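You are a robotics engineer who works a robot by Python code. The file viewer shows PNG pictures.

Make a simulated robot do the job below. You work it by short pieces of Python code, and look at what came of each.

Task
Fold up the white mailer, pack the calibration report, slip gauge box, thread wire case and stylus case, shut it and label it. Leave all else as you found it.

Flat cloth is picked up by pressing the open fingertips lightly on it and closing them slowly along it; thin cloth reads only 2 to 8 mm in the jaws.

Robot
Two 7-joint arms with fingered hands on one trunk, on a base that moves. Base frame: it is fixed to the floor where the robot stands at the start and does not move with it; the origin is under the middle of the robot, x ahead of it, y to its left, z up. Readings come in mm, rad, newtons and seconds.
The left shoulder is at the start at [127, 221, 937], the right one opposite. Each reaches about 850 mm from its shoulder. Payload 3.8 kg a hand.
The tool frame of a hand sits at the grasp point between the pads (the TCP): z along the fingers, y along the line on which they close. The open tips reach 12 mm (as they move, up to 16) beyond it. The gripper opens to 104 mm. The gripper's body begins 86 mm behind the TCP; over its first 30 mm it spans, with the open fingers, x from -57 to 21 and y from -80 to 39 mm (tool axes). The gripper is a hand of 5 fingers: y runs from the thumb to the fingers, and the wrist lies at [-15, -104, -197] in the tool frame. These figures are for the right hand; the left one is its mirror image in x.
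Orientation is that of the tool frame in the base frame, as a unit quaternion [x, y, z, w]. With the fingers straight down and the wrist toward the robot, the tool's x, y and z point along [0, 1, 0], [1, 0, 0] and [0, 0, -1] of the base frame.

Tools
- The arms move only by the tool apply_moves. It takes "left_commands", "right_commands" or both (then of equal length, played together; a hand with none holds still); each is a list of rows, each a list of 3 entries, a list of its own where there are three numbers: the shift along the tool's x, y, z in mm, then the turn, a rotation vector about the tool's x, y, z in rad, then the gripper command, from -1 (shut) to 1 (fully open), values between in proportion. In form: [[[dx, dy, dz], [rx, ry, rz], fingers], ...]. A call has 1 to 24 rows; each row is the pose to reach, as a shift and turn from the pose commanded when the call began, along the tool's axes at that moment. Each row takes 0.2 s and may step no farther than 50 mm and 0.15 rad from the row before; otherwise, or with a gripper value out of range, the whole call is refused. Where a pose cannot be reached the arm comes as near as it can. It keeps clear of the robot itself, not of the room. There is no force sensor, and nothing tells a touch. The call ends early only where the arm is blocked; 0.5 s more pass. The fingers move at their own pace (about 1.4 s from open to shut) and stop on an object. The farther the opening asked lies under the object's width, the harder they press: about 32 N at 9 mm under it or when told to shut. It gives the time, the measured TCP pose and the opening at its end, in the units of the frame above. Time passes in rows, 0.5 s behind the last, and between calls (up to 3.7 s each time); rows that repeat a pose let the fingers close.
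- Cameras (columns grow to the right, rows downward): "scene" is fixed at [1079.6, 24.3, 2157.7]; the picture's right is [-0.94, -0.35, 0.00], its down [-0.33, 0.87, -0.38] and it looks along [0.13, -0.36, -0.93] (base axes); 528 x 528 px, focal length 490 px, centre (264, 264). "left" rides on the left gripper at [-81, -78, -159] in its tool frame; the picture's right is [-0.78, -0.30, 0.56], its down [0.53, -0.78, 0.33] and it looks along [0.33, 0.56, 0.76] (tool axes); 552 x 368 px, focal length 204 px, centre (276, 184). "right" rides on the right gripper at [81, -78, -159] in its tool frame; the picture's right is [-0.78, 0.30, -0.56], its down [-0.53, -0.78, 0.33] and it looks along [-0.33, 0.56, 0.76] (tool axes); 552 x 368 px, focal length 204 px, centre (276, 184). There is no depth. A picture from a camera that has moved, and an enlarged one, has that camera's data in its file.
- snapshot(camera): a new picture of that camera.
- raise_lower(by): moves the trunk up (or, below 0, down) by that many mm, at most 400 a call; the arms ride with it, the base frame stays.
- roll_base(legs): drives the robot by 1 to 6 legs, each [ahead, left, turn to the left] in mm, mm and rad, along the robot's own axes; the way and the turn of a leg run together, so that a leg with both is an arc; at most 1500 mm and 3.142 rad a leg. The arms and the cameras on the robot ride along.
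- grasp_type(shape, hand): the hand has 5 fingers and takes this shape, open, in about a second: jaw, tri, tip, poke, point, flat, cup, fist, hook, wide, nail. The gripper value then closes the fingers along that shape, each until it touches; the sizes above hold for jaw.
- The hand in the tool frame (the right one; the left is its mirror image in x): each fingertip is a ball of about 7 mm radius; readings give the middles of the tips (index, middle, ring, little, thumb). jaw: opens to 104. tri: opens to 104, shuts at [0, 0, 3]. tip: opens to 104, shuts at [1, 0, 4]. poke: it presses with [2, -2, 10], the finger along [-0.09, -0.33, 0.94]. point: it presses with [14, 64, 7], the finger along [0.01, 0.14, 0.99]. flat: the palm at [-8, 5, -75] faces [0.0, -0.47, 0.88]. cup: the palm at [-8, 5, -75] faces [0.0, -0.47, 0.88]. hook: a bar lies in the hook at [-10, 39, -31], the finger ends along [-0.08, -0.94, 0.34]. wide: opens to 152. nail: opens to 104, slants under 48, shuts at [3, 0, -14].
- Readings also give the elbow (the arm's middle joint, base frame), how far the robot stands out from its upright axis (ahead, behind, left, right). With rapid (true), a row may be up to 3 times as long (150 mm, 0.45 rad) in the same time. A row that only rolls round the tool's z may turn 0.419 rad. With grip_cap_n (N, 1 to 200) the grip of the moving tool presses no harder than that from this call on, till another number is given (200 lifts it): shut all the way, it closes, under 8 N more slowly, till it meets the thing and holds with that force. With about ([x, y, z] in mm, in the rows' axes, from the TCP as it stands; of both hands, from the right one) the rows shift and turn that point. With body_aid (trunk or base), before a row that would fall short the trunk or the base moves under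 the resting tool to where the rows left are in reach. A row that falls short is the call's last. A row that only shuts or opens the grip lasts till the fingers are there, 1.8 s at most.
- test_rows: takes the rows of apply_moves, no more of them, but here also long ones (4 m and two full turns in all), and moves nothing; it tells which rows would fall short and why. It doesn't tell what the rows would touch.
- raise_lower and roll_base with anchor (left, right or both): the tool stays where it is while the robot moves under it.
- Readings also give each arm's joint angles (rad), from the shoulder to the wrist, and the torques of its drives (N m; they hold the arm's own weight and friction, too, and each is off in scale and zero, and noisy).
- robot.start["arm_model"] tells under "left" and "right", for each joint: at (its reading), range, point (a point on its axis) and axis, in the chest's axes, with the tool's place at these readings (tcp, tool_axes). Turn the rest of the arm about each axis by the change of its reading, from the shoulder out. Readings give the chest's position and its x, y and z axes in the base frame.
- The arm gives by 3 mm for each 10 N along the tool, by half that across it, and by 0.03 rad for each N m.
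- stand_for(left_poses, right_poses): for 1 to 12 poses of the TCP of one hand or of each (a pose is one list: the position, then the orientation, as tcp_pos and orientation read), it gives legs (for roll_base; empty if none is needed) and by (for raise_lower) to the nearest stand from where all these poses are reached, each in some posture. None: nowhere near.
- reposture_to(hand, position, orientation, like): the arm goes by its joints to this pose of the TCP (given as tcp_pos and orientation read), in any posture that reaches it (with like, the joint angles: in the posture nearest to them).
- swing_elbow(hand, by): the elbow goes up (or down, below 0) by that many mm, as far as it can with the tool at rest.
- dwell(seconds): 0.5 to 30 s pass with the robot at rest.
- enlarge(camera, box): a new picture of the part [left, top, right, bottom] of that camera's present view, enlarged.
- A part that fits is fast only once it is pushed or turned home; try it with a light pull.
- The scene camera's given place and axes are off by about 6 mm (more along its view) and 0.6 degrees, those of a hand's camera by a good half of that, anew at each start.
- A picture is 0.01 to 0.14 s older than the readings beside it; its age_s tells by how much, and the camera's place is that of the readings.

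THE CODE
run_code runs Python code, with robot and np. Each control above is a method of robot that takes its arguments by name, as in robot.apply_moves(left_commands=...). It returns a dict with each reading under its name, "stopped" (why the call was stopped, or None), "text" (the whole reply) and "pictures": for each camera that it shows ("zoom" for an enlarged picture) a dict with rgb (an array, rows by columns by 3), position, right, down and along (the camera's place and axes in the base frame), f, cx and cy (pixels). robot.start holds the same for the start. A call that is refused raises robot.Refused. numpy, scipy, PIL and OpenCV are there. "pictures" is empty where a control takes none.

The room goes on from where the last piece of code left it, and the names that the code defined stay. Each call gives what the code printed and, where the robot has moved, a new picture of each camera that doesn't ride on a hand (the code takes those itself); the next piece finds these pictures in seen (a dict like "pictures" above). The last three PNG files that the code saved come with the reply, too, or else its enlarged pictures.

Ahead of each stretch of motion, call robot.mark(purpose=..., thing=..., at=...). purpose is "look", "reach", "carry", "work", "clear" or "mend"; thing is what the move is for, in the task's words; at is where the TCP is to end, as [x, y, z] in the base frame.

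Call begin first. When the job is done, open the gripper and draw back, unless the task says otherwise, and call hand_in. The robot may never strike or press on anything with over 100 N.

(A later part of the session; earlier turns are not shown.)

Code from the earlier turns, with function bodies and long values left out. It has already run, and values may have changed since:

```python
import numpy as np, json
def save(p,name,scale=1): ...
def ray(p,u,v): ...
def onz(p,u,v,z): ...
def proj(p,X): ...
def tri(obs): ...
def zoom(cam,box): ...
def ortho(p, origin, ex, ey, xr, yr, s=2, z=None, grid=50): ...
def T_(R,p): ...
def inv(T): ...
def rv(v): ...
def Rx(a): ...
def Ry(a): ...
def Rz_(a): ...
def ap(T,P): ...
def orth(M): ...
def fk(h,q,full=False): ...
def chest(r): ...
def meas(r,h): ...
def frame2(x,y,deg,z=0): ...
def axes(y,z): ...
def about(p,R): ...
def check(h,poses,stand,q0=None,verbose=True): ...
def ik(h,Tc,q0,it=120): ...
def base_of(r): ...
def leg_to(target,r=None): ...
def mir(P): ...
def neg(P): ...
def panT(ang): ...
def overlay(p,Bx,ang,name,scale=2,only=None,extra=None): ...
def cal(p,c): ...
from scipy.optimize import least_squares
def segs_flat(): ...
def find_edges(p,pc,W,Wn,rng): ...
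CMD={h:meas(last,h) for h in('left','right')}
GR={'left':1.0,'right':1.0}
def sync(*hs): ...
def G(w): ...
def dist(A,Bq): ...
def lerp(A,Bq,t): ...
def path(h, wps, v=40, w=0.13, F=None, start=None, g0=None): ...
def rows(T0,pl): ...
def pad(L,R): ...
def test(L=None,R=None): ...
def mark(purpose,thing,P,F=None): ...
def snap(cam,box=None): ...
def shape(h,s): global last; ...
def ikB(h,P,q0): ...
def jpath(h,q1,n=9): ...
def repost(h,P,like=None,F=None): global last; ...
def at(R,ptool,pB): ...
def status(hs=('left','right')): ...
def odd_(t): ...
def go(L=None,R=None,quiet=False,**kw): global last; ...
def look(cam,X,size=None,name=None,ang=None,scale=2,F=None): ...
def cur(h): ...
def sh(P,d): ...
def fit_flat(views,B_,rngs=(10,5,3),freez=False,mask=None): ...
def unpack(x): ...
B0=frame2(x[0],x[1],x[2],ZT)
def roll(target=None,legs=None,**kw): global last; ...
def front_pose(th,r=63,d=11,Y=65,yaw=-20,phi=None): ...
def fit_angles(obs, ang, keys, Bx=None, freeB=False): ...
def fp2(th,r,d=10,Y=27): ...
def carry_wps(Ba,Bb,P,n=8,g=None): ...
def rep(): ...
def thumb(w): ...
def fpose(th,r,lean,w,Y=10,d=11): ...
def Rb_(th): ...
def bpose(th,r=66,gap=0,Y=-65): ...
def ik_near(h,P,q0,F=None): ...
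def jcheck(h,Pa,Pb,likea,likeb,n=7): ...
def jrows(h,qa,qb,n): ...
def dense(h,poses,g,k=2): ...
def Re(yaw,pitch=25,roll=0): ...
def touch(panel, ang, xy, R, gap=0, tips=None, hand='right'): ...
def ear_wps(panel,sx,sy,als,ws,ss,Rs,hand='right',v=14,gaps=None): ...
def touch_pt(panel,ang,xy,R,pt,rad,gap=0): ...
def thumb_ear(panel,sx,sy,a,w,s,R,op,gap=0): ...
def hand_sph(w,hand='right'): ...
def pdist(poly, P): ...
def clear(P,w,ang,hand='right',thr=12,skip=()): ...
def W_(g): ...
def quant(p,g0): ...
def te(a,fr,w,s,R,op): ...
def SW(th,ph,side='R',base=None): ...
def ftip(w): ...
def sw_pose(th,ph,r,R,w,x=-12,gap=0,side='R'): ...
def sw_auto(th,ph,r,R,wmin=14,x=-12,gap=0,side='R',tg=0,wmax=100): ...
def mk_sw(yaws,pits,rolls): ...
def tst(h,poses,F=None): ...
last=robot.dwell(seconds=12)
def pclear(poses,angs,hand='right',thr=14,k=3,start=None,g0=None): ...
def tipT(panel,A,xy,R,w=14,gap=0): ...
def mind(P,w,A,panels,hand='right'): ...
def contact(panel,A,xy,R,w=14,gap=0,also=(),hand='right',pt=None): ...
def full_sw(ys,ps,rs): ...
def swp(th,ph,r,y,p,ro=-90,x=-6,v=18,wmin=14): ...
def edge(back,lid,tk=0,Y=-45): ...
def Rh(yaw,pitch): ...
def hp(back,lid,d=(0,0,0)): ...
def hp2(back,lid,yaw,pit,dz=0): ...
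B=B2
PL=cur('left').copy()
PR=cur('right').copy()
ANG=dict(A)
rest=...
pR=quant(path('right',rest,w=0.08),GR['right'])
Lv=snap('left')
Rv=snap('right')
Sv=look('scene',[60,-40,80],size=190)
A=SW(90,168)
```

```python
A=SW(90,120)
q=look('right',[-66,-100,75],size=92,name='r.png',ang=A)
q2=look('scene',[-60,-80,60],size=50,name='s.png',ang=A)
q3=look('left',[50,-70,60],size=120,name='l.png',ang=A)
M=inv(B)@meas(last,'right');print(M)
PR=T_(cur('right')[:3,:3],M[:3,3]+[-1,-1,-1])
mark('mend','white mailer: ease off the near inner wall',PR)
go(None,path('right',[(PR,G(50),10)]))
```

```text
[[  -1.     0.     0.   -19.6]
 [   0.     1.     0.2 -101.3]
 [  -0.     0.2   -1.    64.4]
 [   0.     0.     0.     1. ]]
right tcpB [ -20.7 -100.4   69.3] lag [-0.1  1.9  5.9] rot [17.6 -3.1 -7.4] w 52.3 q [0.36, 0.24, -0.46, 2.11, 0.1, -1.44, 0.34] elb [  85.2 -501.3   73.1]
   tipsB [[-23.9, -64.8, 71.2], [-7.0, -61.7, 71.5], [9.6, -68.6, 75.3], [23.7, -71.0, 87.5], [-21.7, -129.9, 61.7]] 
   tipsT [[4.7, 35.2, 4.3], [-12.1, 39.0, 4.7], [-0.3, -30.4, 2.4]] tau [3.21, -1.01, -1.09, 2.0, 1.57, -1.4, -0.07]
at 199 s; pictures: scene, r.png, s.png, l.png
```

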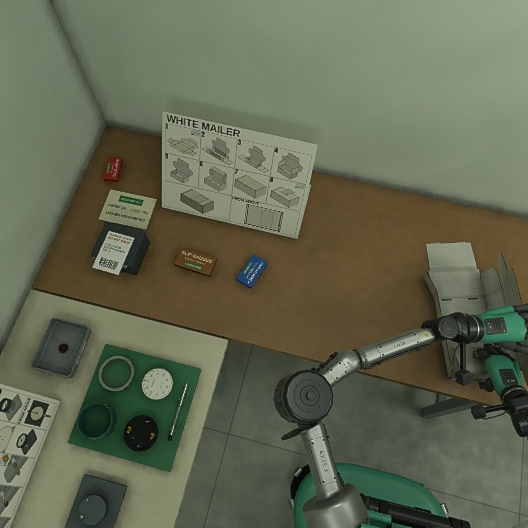

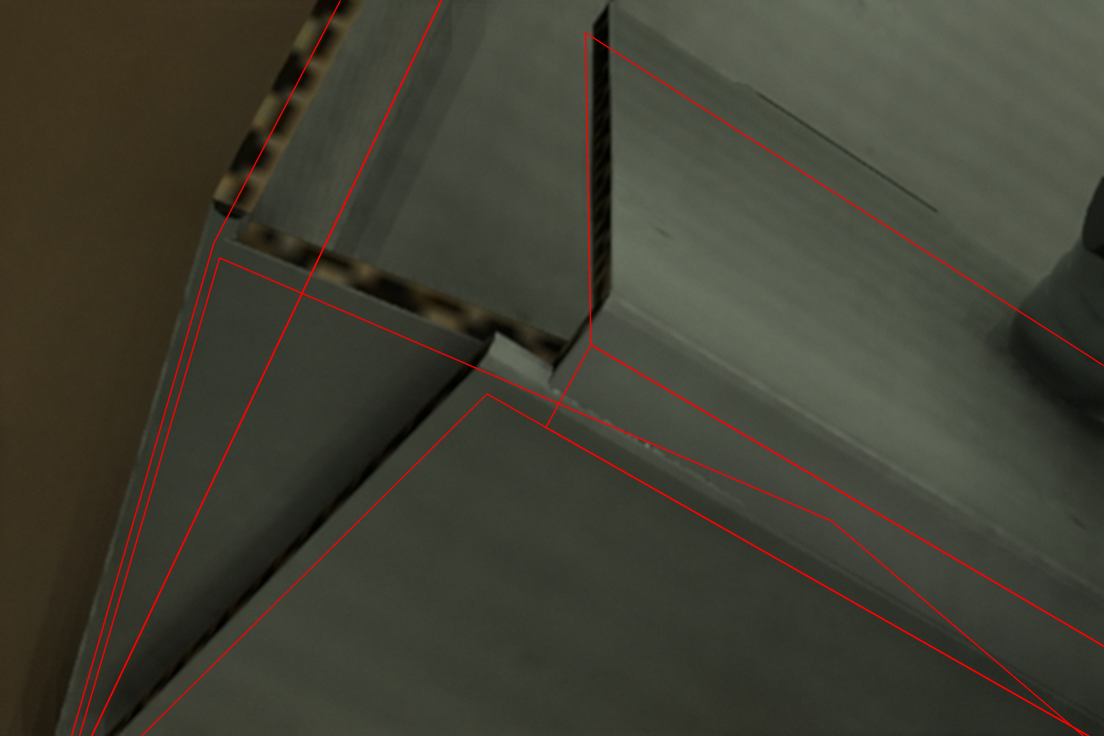

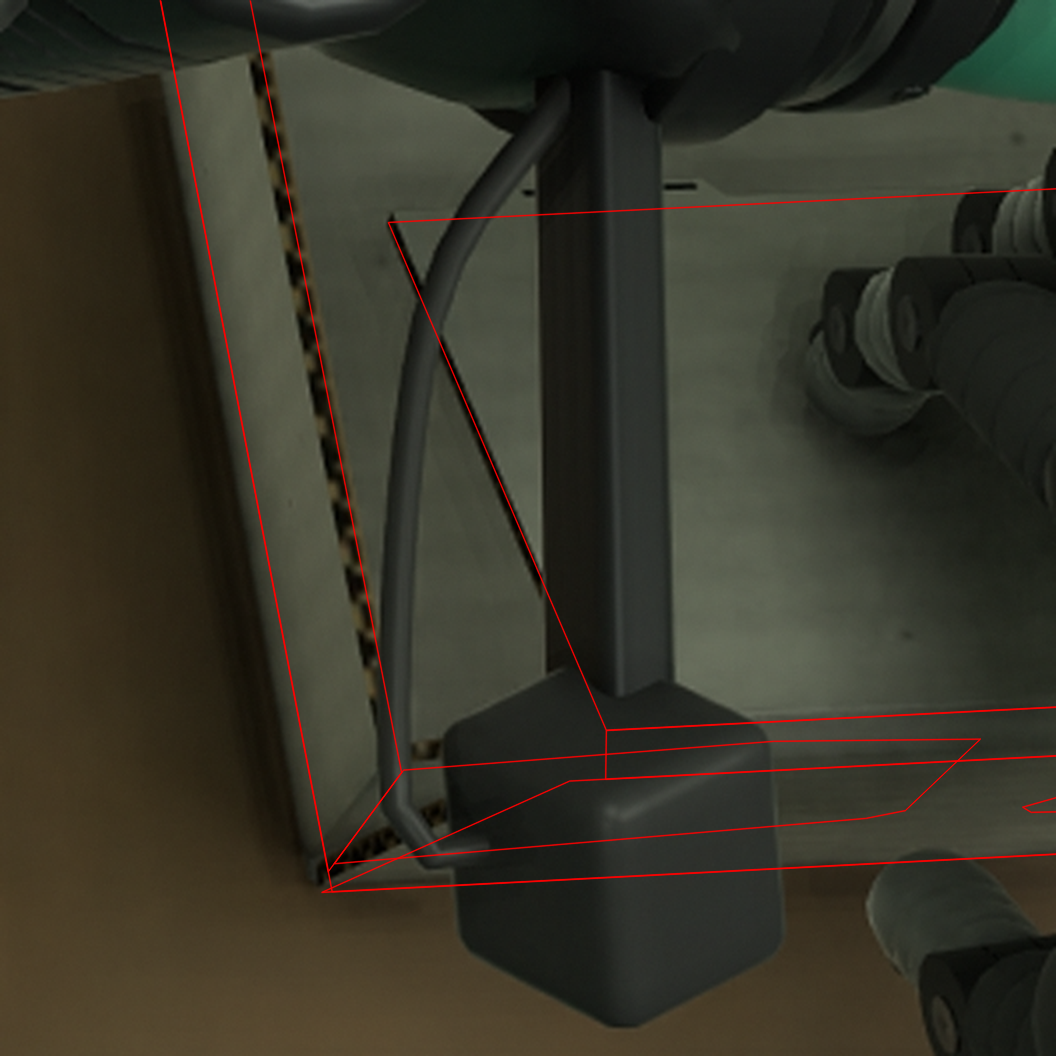

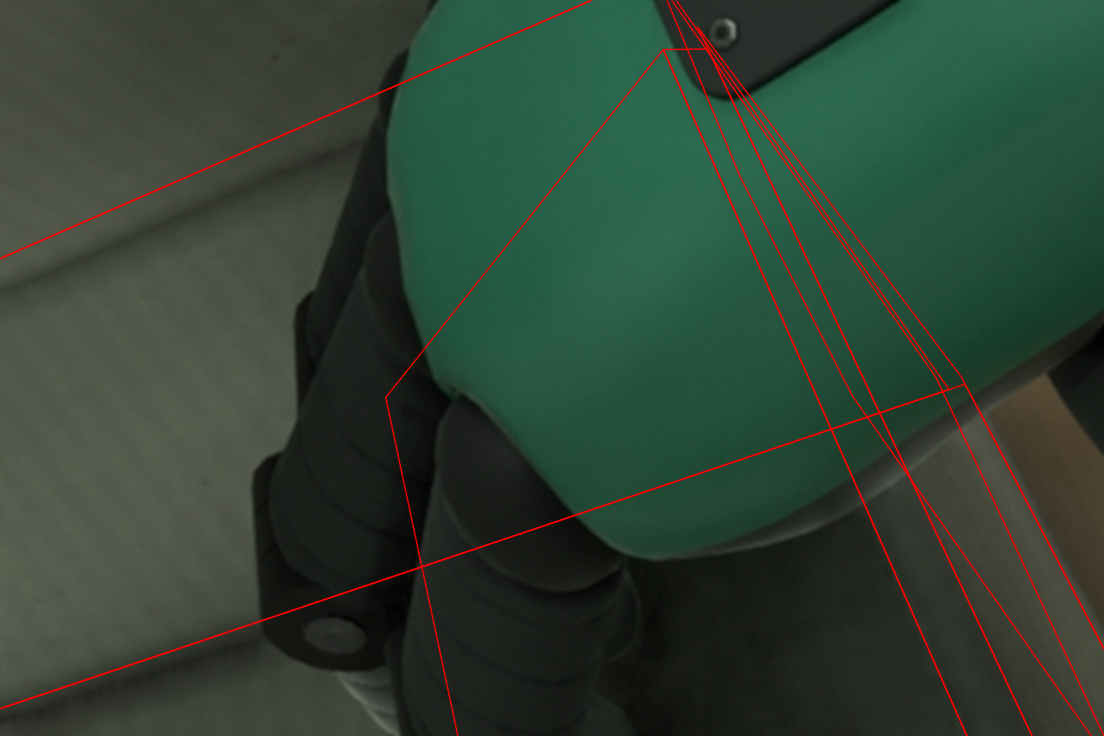

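```python
r1=swp(88,104,44,-5,62,x=-18,v=12);r2=swp(88,84,37,-6,50,x=-18,v=10)
print(r1[0][:3,3],W_(r1[1]),r2[0][:3,3],W_(r2[1]),ap(r2[0],ftip(W_(r2[1]))))
pR=quant(path('right',[(r1[0],G(57),12),(r2[0],G(57),10)]),GR['right'])
PL=cur('left').copy();PL[:3,3]+=[45,0,6]
PL2=PL.copy();PL2[:3,3]+=[10,0,30]
Rp=Rh(18,55)
wl=[(PL,1,15),(PL2,1,15),(T_(Rh(8,52),[-70,-50,240]),1,45),(T_(Rp,[-160,-35,110]),1,45),(T_(Rp,[-165,-32,28]),1,35)]
pL=[(CMD['left'],1.0)]*len(pR)+path('left',wl)
print(tst('left',wl+[(T_(Rp,[-124,-32,28]),1)]))
mark('mend','white mailer: front wall upright',wl[-1][0])
go(pL,pR)
Lv=snap('left');Rv=snap('right');Sv=look('scene',[20,-40,80],size=160)
A=dict(SW(88,84),back=66,lid=16)
overlay(Lv,B,A,'l.png');overlay(Rv,B,A,'r.png');overlay(Sv,B,A,'s.png')
```

```text
[-22.8 -97.2  77.9] 54.00000000000001 [ -22.8 -103.3   87.8] 50.0 [-18.  -76.9 105.7]
every row is in reach
left tcpB [-165.4  -30.7   26. ] lag [-0.4  1.3 -2. ] rot [2.8 1.6 1.9] w 40.0 q [1.14, 1.03, -1.55, 1.75, -0.09, 0.19, 1.24] elb [-607.5 -248.3  252.8]
   tipsB [[-146.5, -32.4, 58.3], [-145.1, -13.1, 55.5], [-157.2, 1.0, 56.6], [-179.9, 13.5, 64.1], [-134.7, -73.1, 87.6]] 
   tipsT [[-7.4, 32.8, -16.5], [10.5, 37.2, -10.0], [-49.6, 48.5, -41.4]] tau [12.29, 2.3, 7.97, 0.82, 0.25, 0.09, 0.08]
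right tcpB [ -21.7 -105.7   87.8] lag [ 1.1 -2.4  0. ] rot [ 0.2 -1.   2.9] w 54.3 q [-0.01, 0.29, -0.48, 2.26, -0.4, -0.8, 0.57] elb [  67.7 -605.6   58.5]
   tipsB [[-24.8, -76.5, 106.5], [-7.6, -78.1, 107.1], [9.1, -82.6, 110.2], [22.8, -89.8, 121.1], [-22.9, -129.9, 63.4]] 
   tipsT [[6.0, 34.1, 4.2], [-11.2, 34.6, 3.8], [-1.2, -34.2, 3.2]] tau [5.29, -0.33, 1.81, 7.19, -0.53, 1.07, 0.07]
at 204 s; pictures: scene, l.png, r.png, s.png
```

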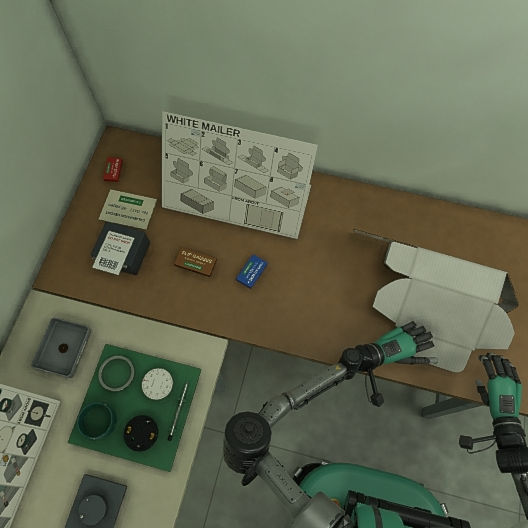

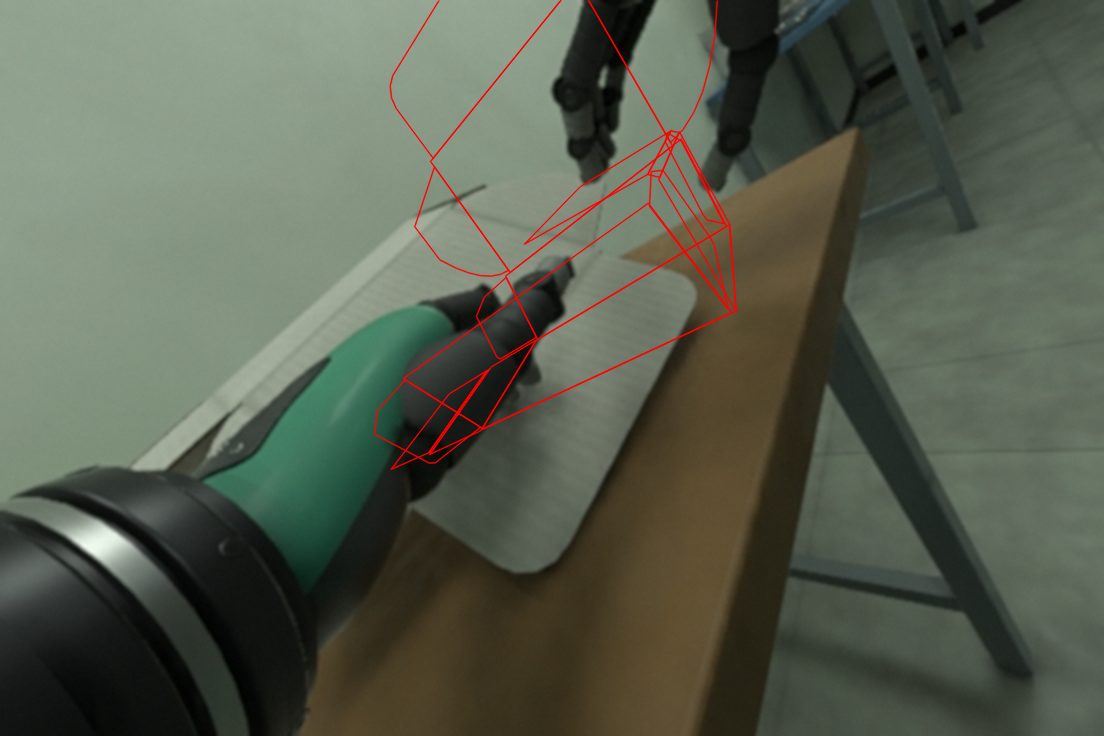

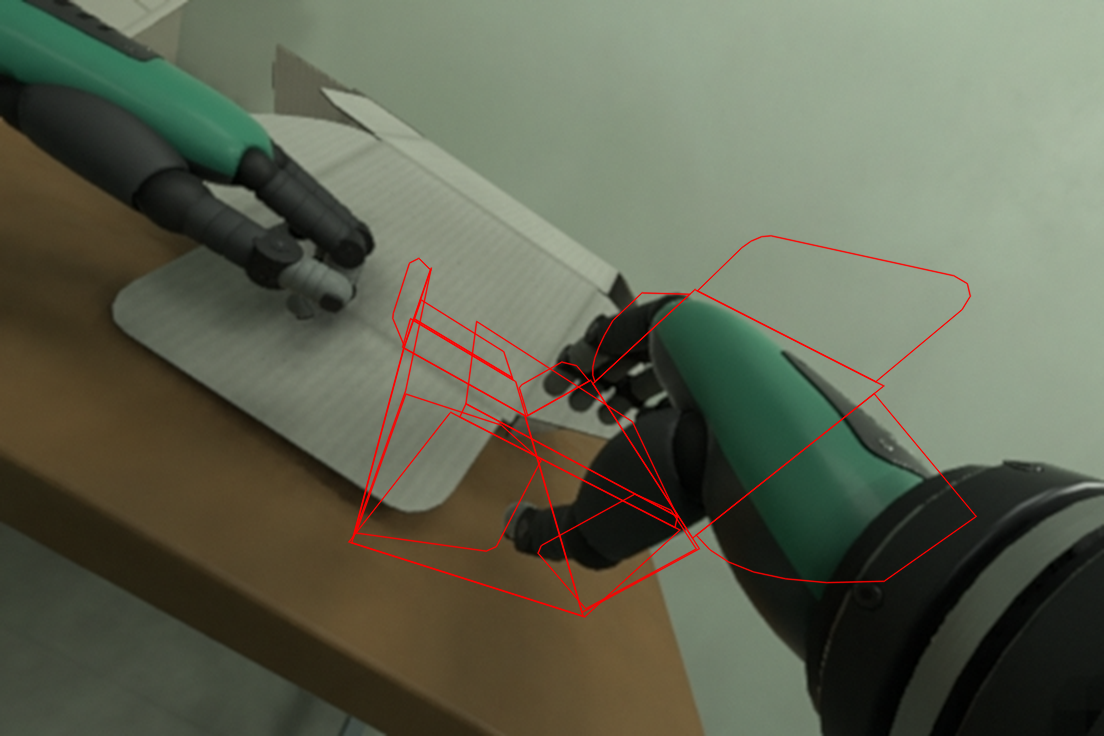

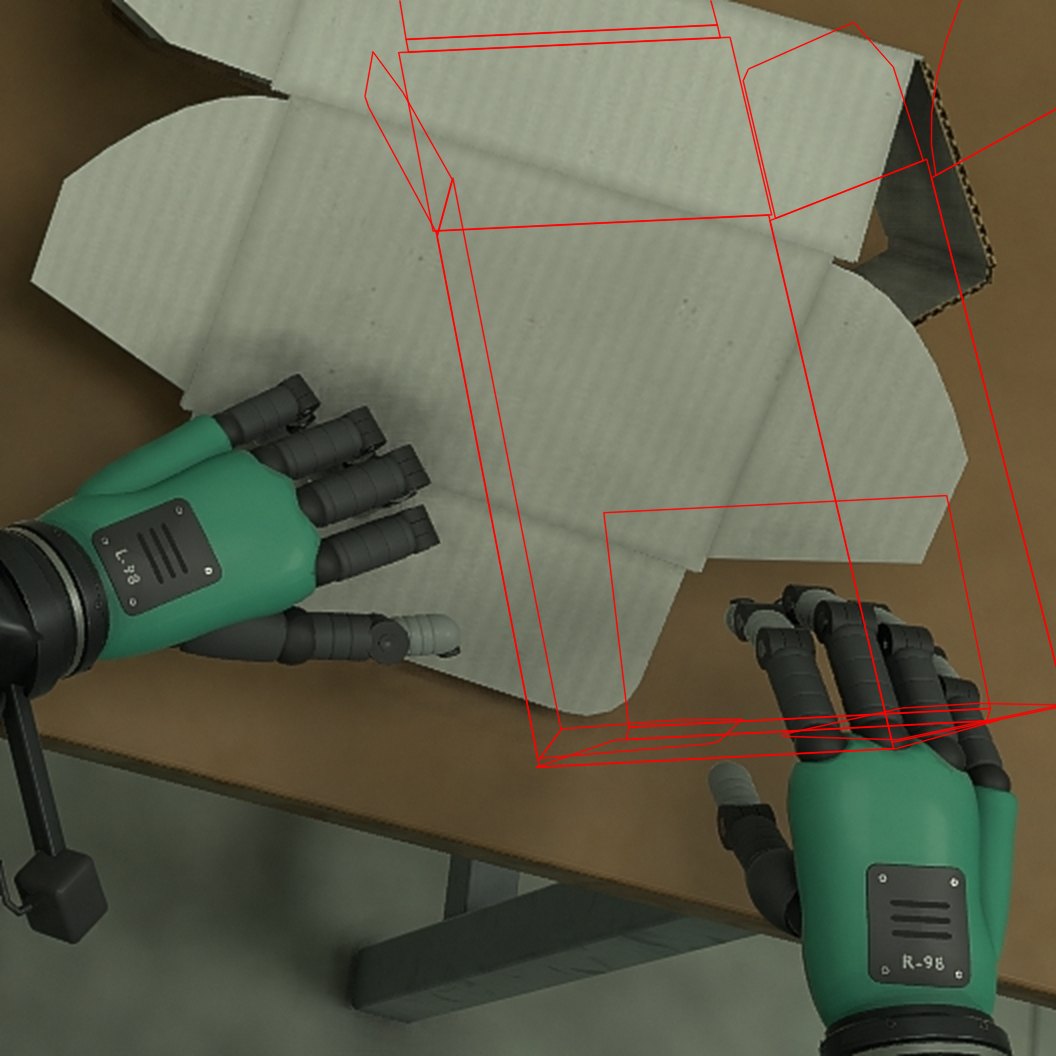

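```python
Sv=look('scene',[-100,70,50],size=200);save(Sv,'s.png',2)
save(Rv,'r.png',2);save(Lv,'l.png',2)
```

```text
at 204 s; pictures: s.png, r.png, l.png
```

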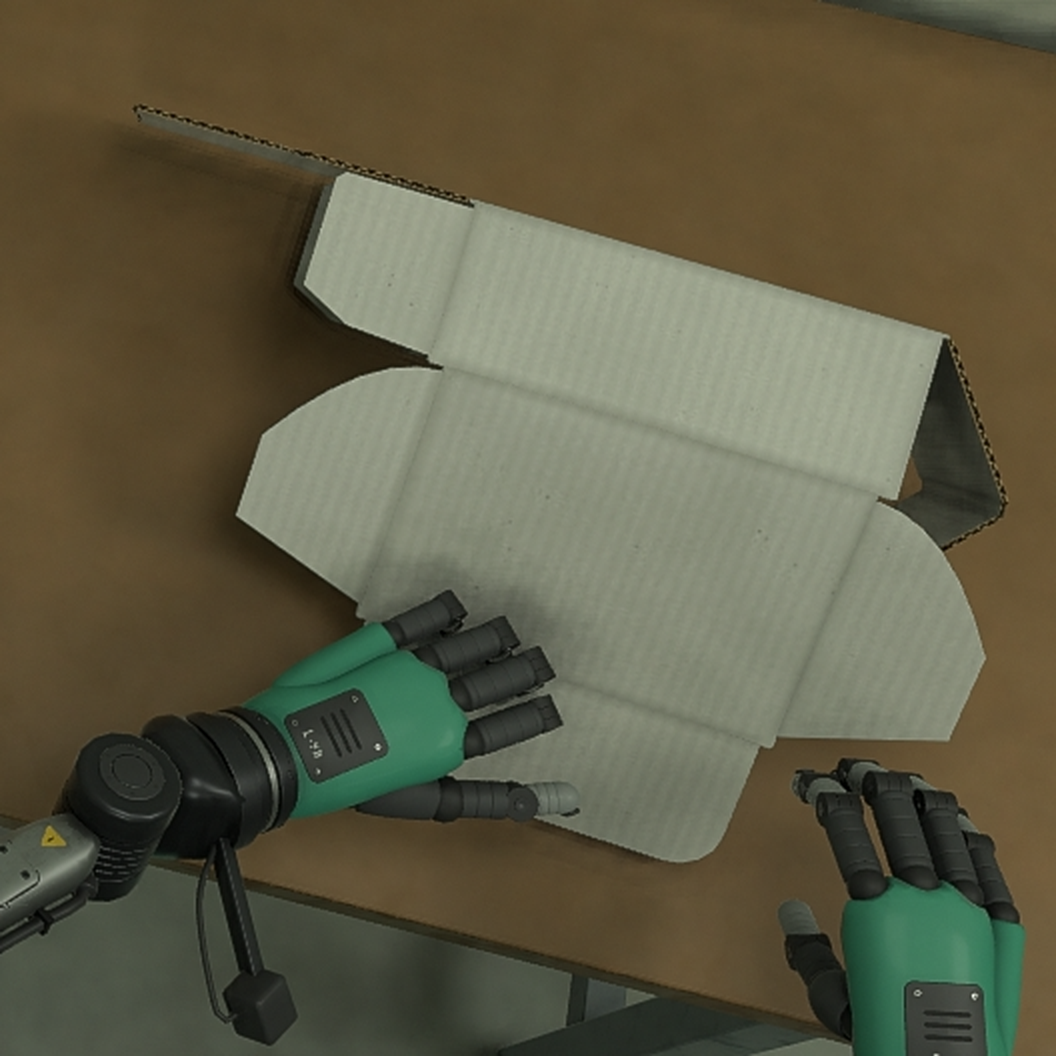

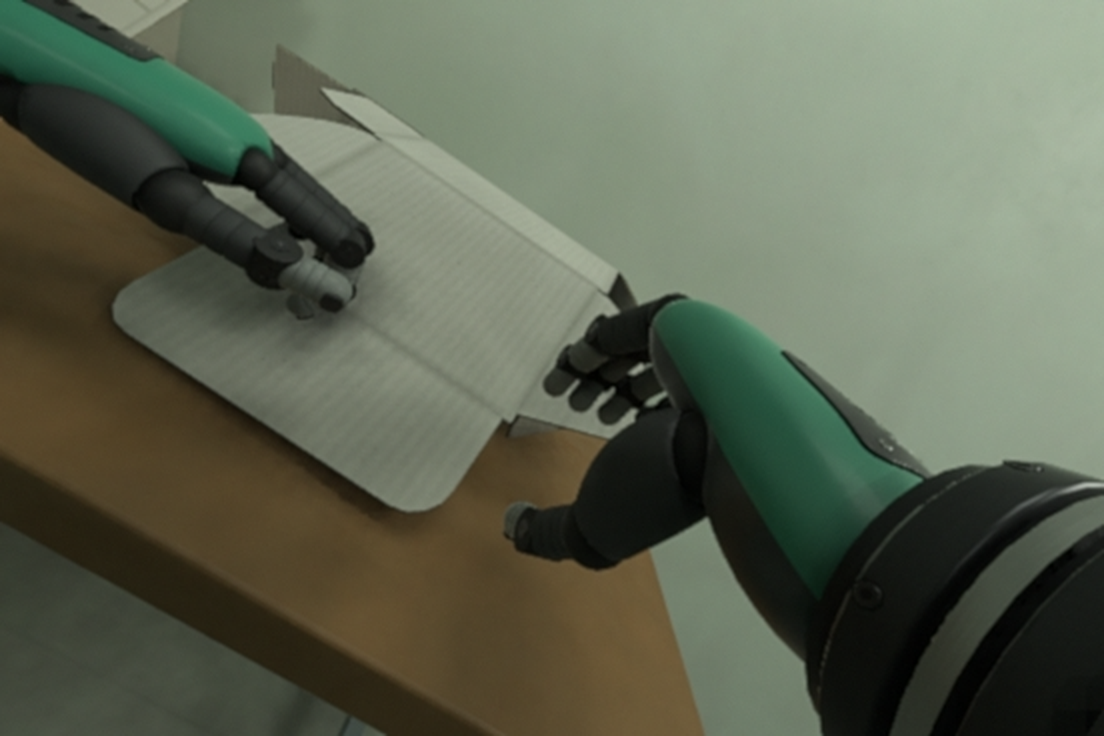

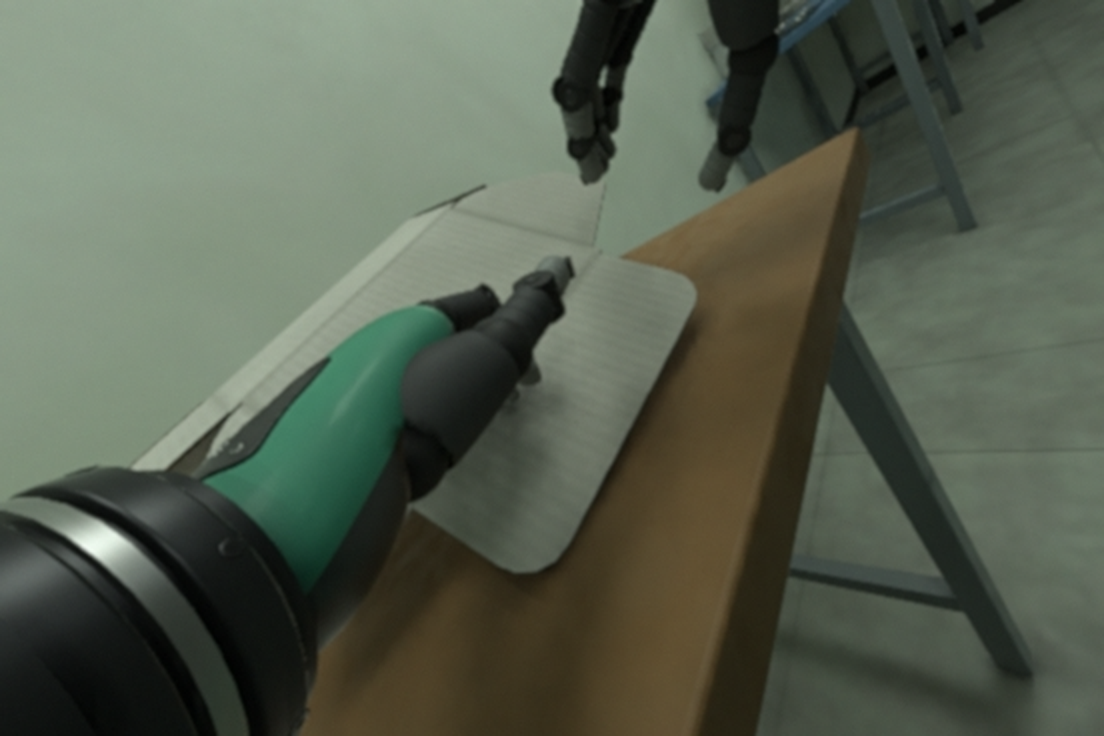

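```python
def pose6(x): return T_(rv(np.radians(np.array(x[3:6],float))),x[:3])
def fit6(obs,ang,keys,P0,extra=None):
    def mk(x):
        a=dict(ang);a.update(dict(zip(keys,x)));return a,P0@pose6(x[len(keys):])
    def res(x):
        a,Bb=mk(x);Ts=panT(a);R=[]
        for p,k,xy,u,v in obs:
            X=ap(Bb@Ts[k],[*xy,0] if len(xy)==2 else xy);o,d=ray(p,u/2,v/2);R.append(np.cross(X-o,d))
        if extra: R.append(extra(a,Bb))
        return np.concatenate(R)
    s=least_squares(res,[ang.get(k,0) for k in keys]+[0]*6);a,Bb=mk(s.x)
    print({k:round(float(a[k]),1) for k in keys},'res',np.linalg.norm(s.fun[:3*len(obs)].reshape(-1,3),axis=1));return a,Bb
Bold=B.copy()
P0=B0@T_(Ry(-100),[200,-40,75])
print((inv(B0)@P0).round(2))
o=-3
obs=[(Sv,'inL',(66.5,281,-1.5),137,106),(Sv,'sideL',(73.3,113,-1.5),474,204),(Sv,'back',(72,-110.5,o),944,335),(Sv,'back',(153,-110.5,o),897,500),(Sv,'back',(153,110.5,o),428,360),
(Sv,'earBL',(135.5,177.5,o),305,284),(Sv,'earBL',(79,177.5,o),336,178),(Sv,'wingL',(215,174,o),261,436),(Sv,'wingL',(261,174,o),236,515),(Sv,'lid',(293,102.5,o),357,616),(Sv,'lid',(293,-102.5,o),773,748),
(Sv,'wingR',(215,-174,o),986,657),(Sv,'wingR',(261,-174,o),949,741),(Sv,'sideR',(73.3,-195,-1.5),1004,497),
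(Rv,'lid',(293,-102.5,o),510,421),(Rv,'back',(72,-110.5,o),618,273),(Rv,'inL',(66.5,281,-1.5),279,45),(Rv,'back',(153,110.5,o),374,137),(Lv,'lid',(293,-102.5,o),602,250),(Lv,'back',(72,-110.5,o),417,215)]
A0=dict(SW(50,70),back=80,lid=25,tuck=0,earBL=0,front=76)
A,BT=fit6(obs,A0,['back','lid','sideR','earBL','sideL'],P0)
print((inv(B0)@BT).round(2))
Ts=panT(A)
for k,xy in(('tuck',(369,0)),('lid',(293,0)),('lid',(153,0)),('base',(72,0)),('base',(-72,0)),('front',(-153,0)),('inL',(66,281)),('inL',(-66,281)),('earFL',(-135,177)),('sideR',(-73,-195)),('inR',(-66,-281)),('inR',(66,-281)),('wingR',(240,-174)),('wingL',(240,174))): print(k,xy,ap(inv(B0)@BT@Ts[k],[*xy,-3]))
overlay(Lv,BT,A,'l.png');overlay(Rv,BT,A,'r.png');overlay(Sv,BT,A,'s.png')
for h in('left','right'): print(h,(inv(B0)@CMD[h]).round(2))
bb=inv(B0)@base_of(last);print(bb[:2,3],np.degrees(np.arctan2(bb[1,0],bb[0,0])))
```

```text
[[ -0.2   0.   -1.  200. ]
 [  0.    1.    0.  -40. ]
 [  1.    0.   -0.2  75. ]
 [  0.    0.    0.    1. ]]
{'back': 66.9, 'lid': 26.7, 'sideR': 53.8, 'earBL': 0.5, 'sideL': 0.7} res [1.2 1.9 0.9 0.3 1.  1.  1.  1.3 1.3 0.4 1.2 1.3 0.9 0.1 2.1 0.1 1.4 2.7 0.9 7.3]
[[ -0.6   0.1  -0.8 180.6]
 [  0.1   1.    0.  -34.9]
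 [  0.8  -0.1  -0.6 115.4]
 [  0.    0.    0.    1. ]]
tuck (369, 0) [-104.6  -14.8    2.3]
lid (293, 0) [-48.8 -16.6  53.9]
lid (153, 0) [ 53.9 -19.8 148.9]
base (72, 0) [135.8 -26.3 171.1]
base (-72, 0) [225.7 -43.5  59.9]
front (-153, 0) [177.  -43.7  -8.5]
inL (66, 281) [165.9 251.9 144.7]
inL (-66, 281) [248.2 236.2  42.7]
earFL (-135, 177) [220.1 126.  -18.2]
sideR (-73, -195) [ 157.8 -204.1   28.6]
inR (-66, -281) [  99.  -157.   -17.1]
inR (66, -281) [  16.7 -141.2   84.9]
wingR (240, -174) [ -27.1 -190.5  102.7]
wingL (240, 174) [  7.3 154.9  77.1]
left [[  0.8   0.5   0.3 -85.8]
 [  0.6  -0.7  -0.5  28.1]
 [  0.    0.6  -0.8  28. ]
 [  0.    0.    0.    1. ]]
right [[  -0.2    0.8    0.6 -111.2]
 [   1.     0.1    0.1 -128.9]
 [   0.     0.6   -0.8   87.8]
 [   0.     0.     0.     1. ]]
[-602.1  -76.7] 1.5255629974568947
at 204 s; pictures: l.png, r.png, s.png
```

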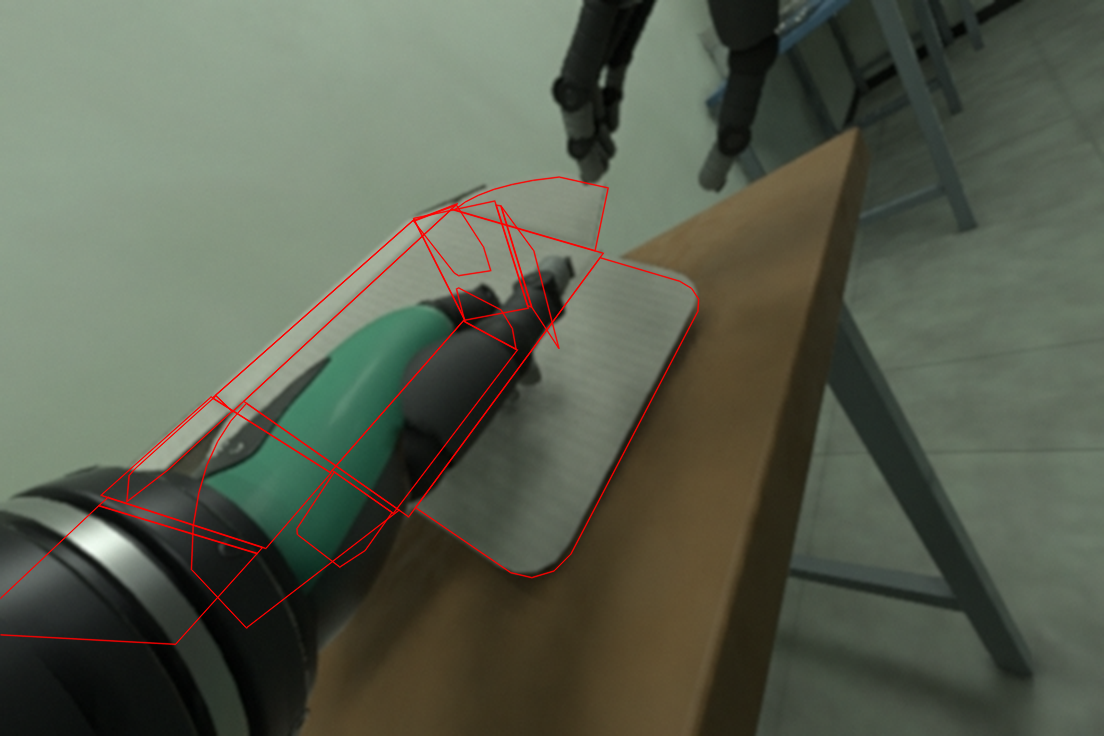

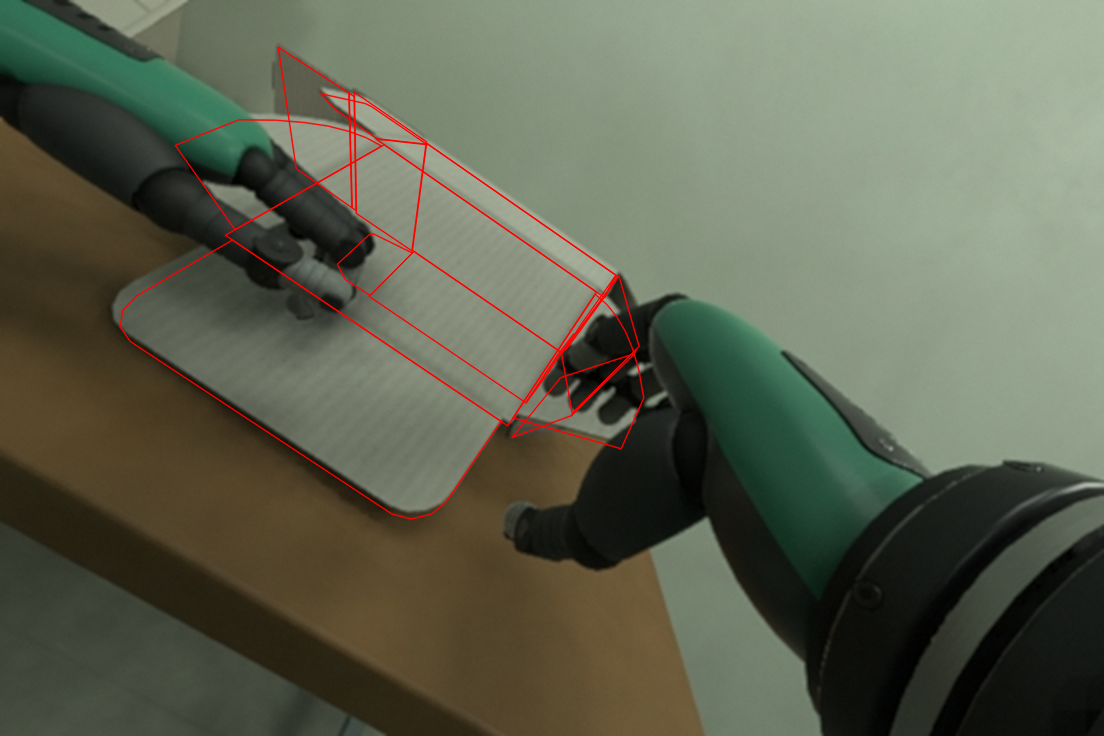

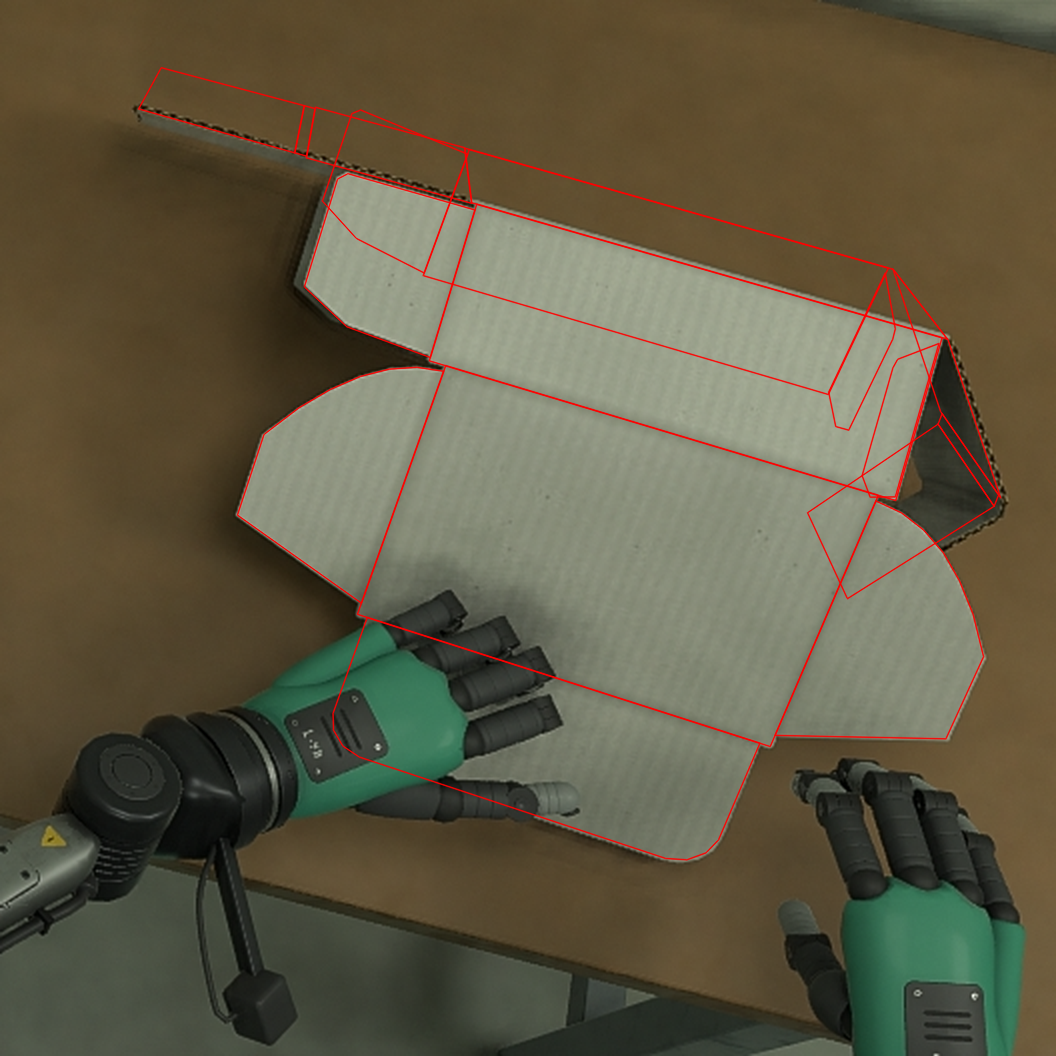

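```python
obs2=obs[:-1]+[(Sv,'inL',(-66.5,281,-1.5),139,120),(Sv,'sideR',(-73.3,-195,0),921,491),(Rv,'inR',(-66.5,-281,-3),511,436),(Sv,'earFL',(-135.5,177.5,0),294,287)]
A,BT=fit6(obs2,A,['back','lid','sideR','inR','earBL','front'],BT)
print((inv(B0)@BT).round(2))
Ts=panT(A)
for k,xy in(('tuck',(369,78)),('tuck',(369,-78)),('lid',(293,0)),('lid',(153,0)),('base',(72,0)),('base',(-72,110)),('base',(-72,-110)),('front',(-153,110)),('front',(-153,-110)),('inL',(66,281)),('inL',(-66,281)),('earFL',(-135,177)),('sideR',(-73,-195)),('inR',(-66,-281)),('inR',(66,-281)),('wingR',(240,-174)),('wingL',(240,174))): print(k,xy,ap(inv(B0)@BT@Ts[k],[*xy,-3]))
overlay(Rv,BT,A,'r.png');overlay(Sv,BT,A,'s.png')
q=look('scene',[0,-150,50],size=70,F=BT);overlay(q,BT,A,'l.png')
```

```text
{'back': 84.5, 'lid': 23.6, 'sideR': 54.4, 'inR': 41.7, 'earBL': 3.9, 'front': 82.7} res [0.3 3.6 0.5 1.  0.8 1.1 0.7 0.8 0.8 0.4 1.3 1.  1.1 4.2 1.1 2.9 0.4 1.8 0.6 4.2 3.8 6.  1.1]
[[ -0.4   0.1  -0.9 164.9]
 [  0.1   1.    0.1 -33.3]
 [  0.9  -0.1  -0.4 107.2]
 [  0.    0.    0.    1. ]]
tuck (369, 78) [-97.6  63.2  -2.2]
tuck (369, -78) [-113.1  -91.6    9.7]
lid (293, 0) [-48.9 -15.9  54.6]
lid (153, 0) [ 55.2 -19.2 148.2]
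base (72, 0) [136.5 -25.4 172.8]
base (-72, 110) [204.7  67.9  33.3]
base (-72, -110) [ 182.8 -150.4   50. ]
front (-153, 110) [134.2  71.4 -12.4]
front (-153, -110) [ 112.4 -146.8    4.4]
inL (66, 281) [165.1 252.8 145.2]
inL (-66, 281) [217.5 238.3  24.9]
earFL (-135, 177) [165.6 131.2 -24.2]
sideR (-73, -195) [ 115.9 -199.1   25.6]
inR (-66, -281) [  54.5 -141.8   -0.4]
inR (66, -281) [   2.1 -127.4  119.9]
wingR (240, -174) [ -26.8 -189.8  103.3]
wingL (240, 174) [  7.8 155.5  76.7]
at 204 s; pictures: r.png, s.png, l.png
```

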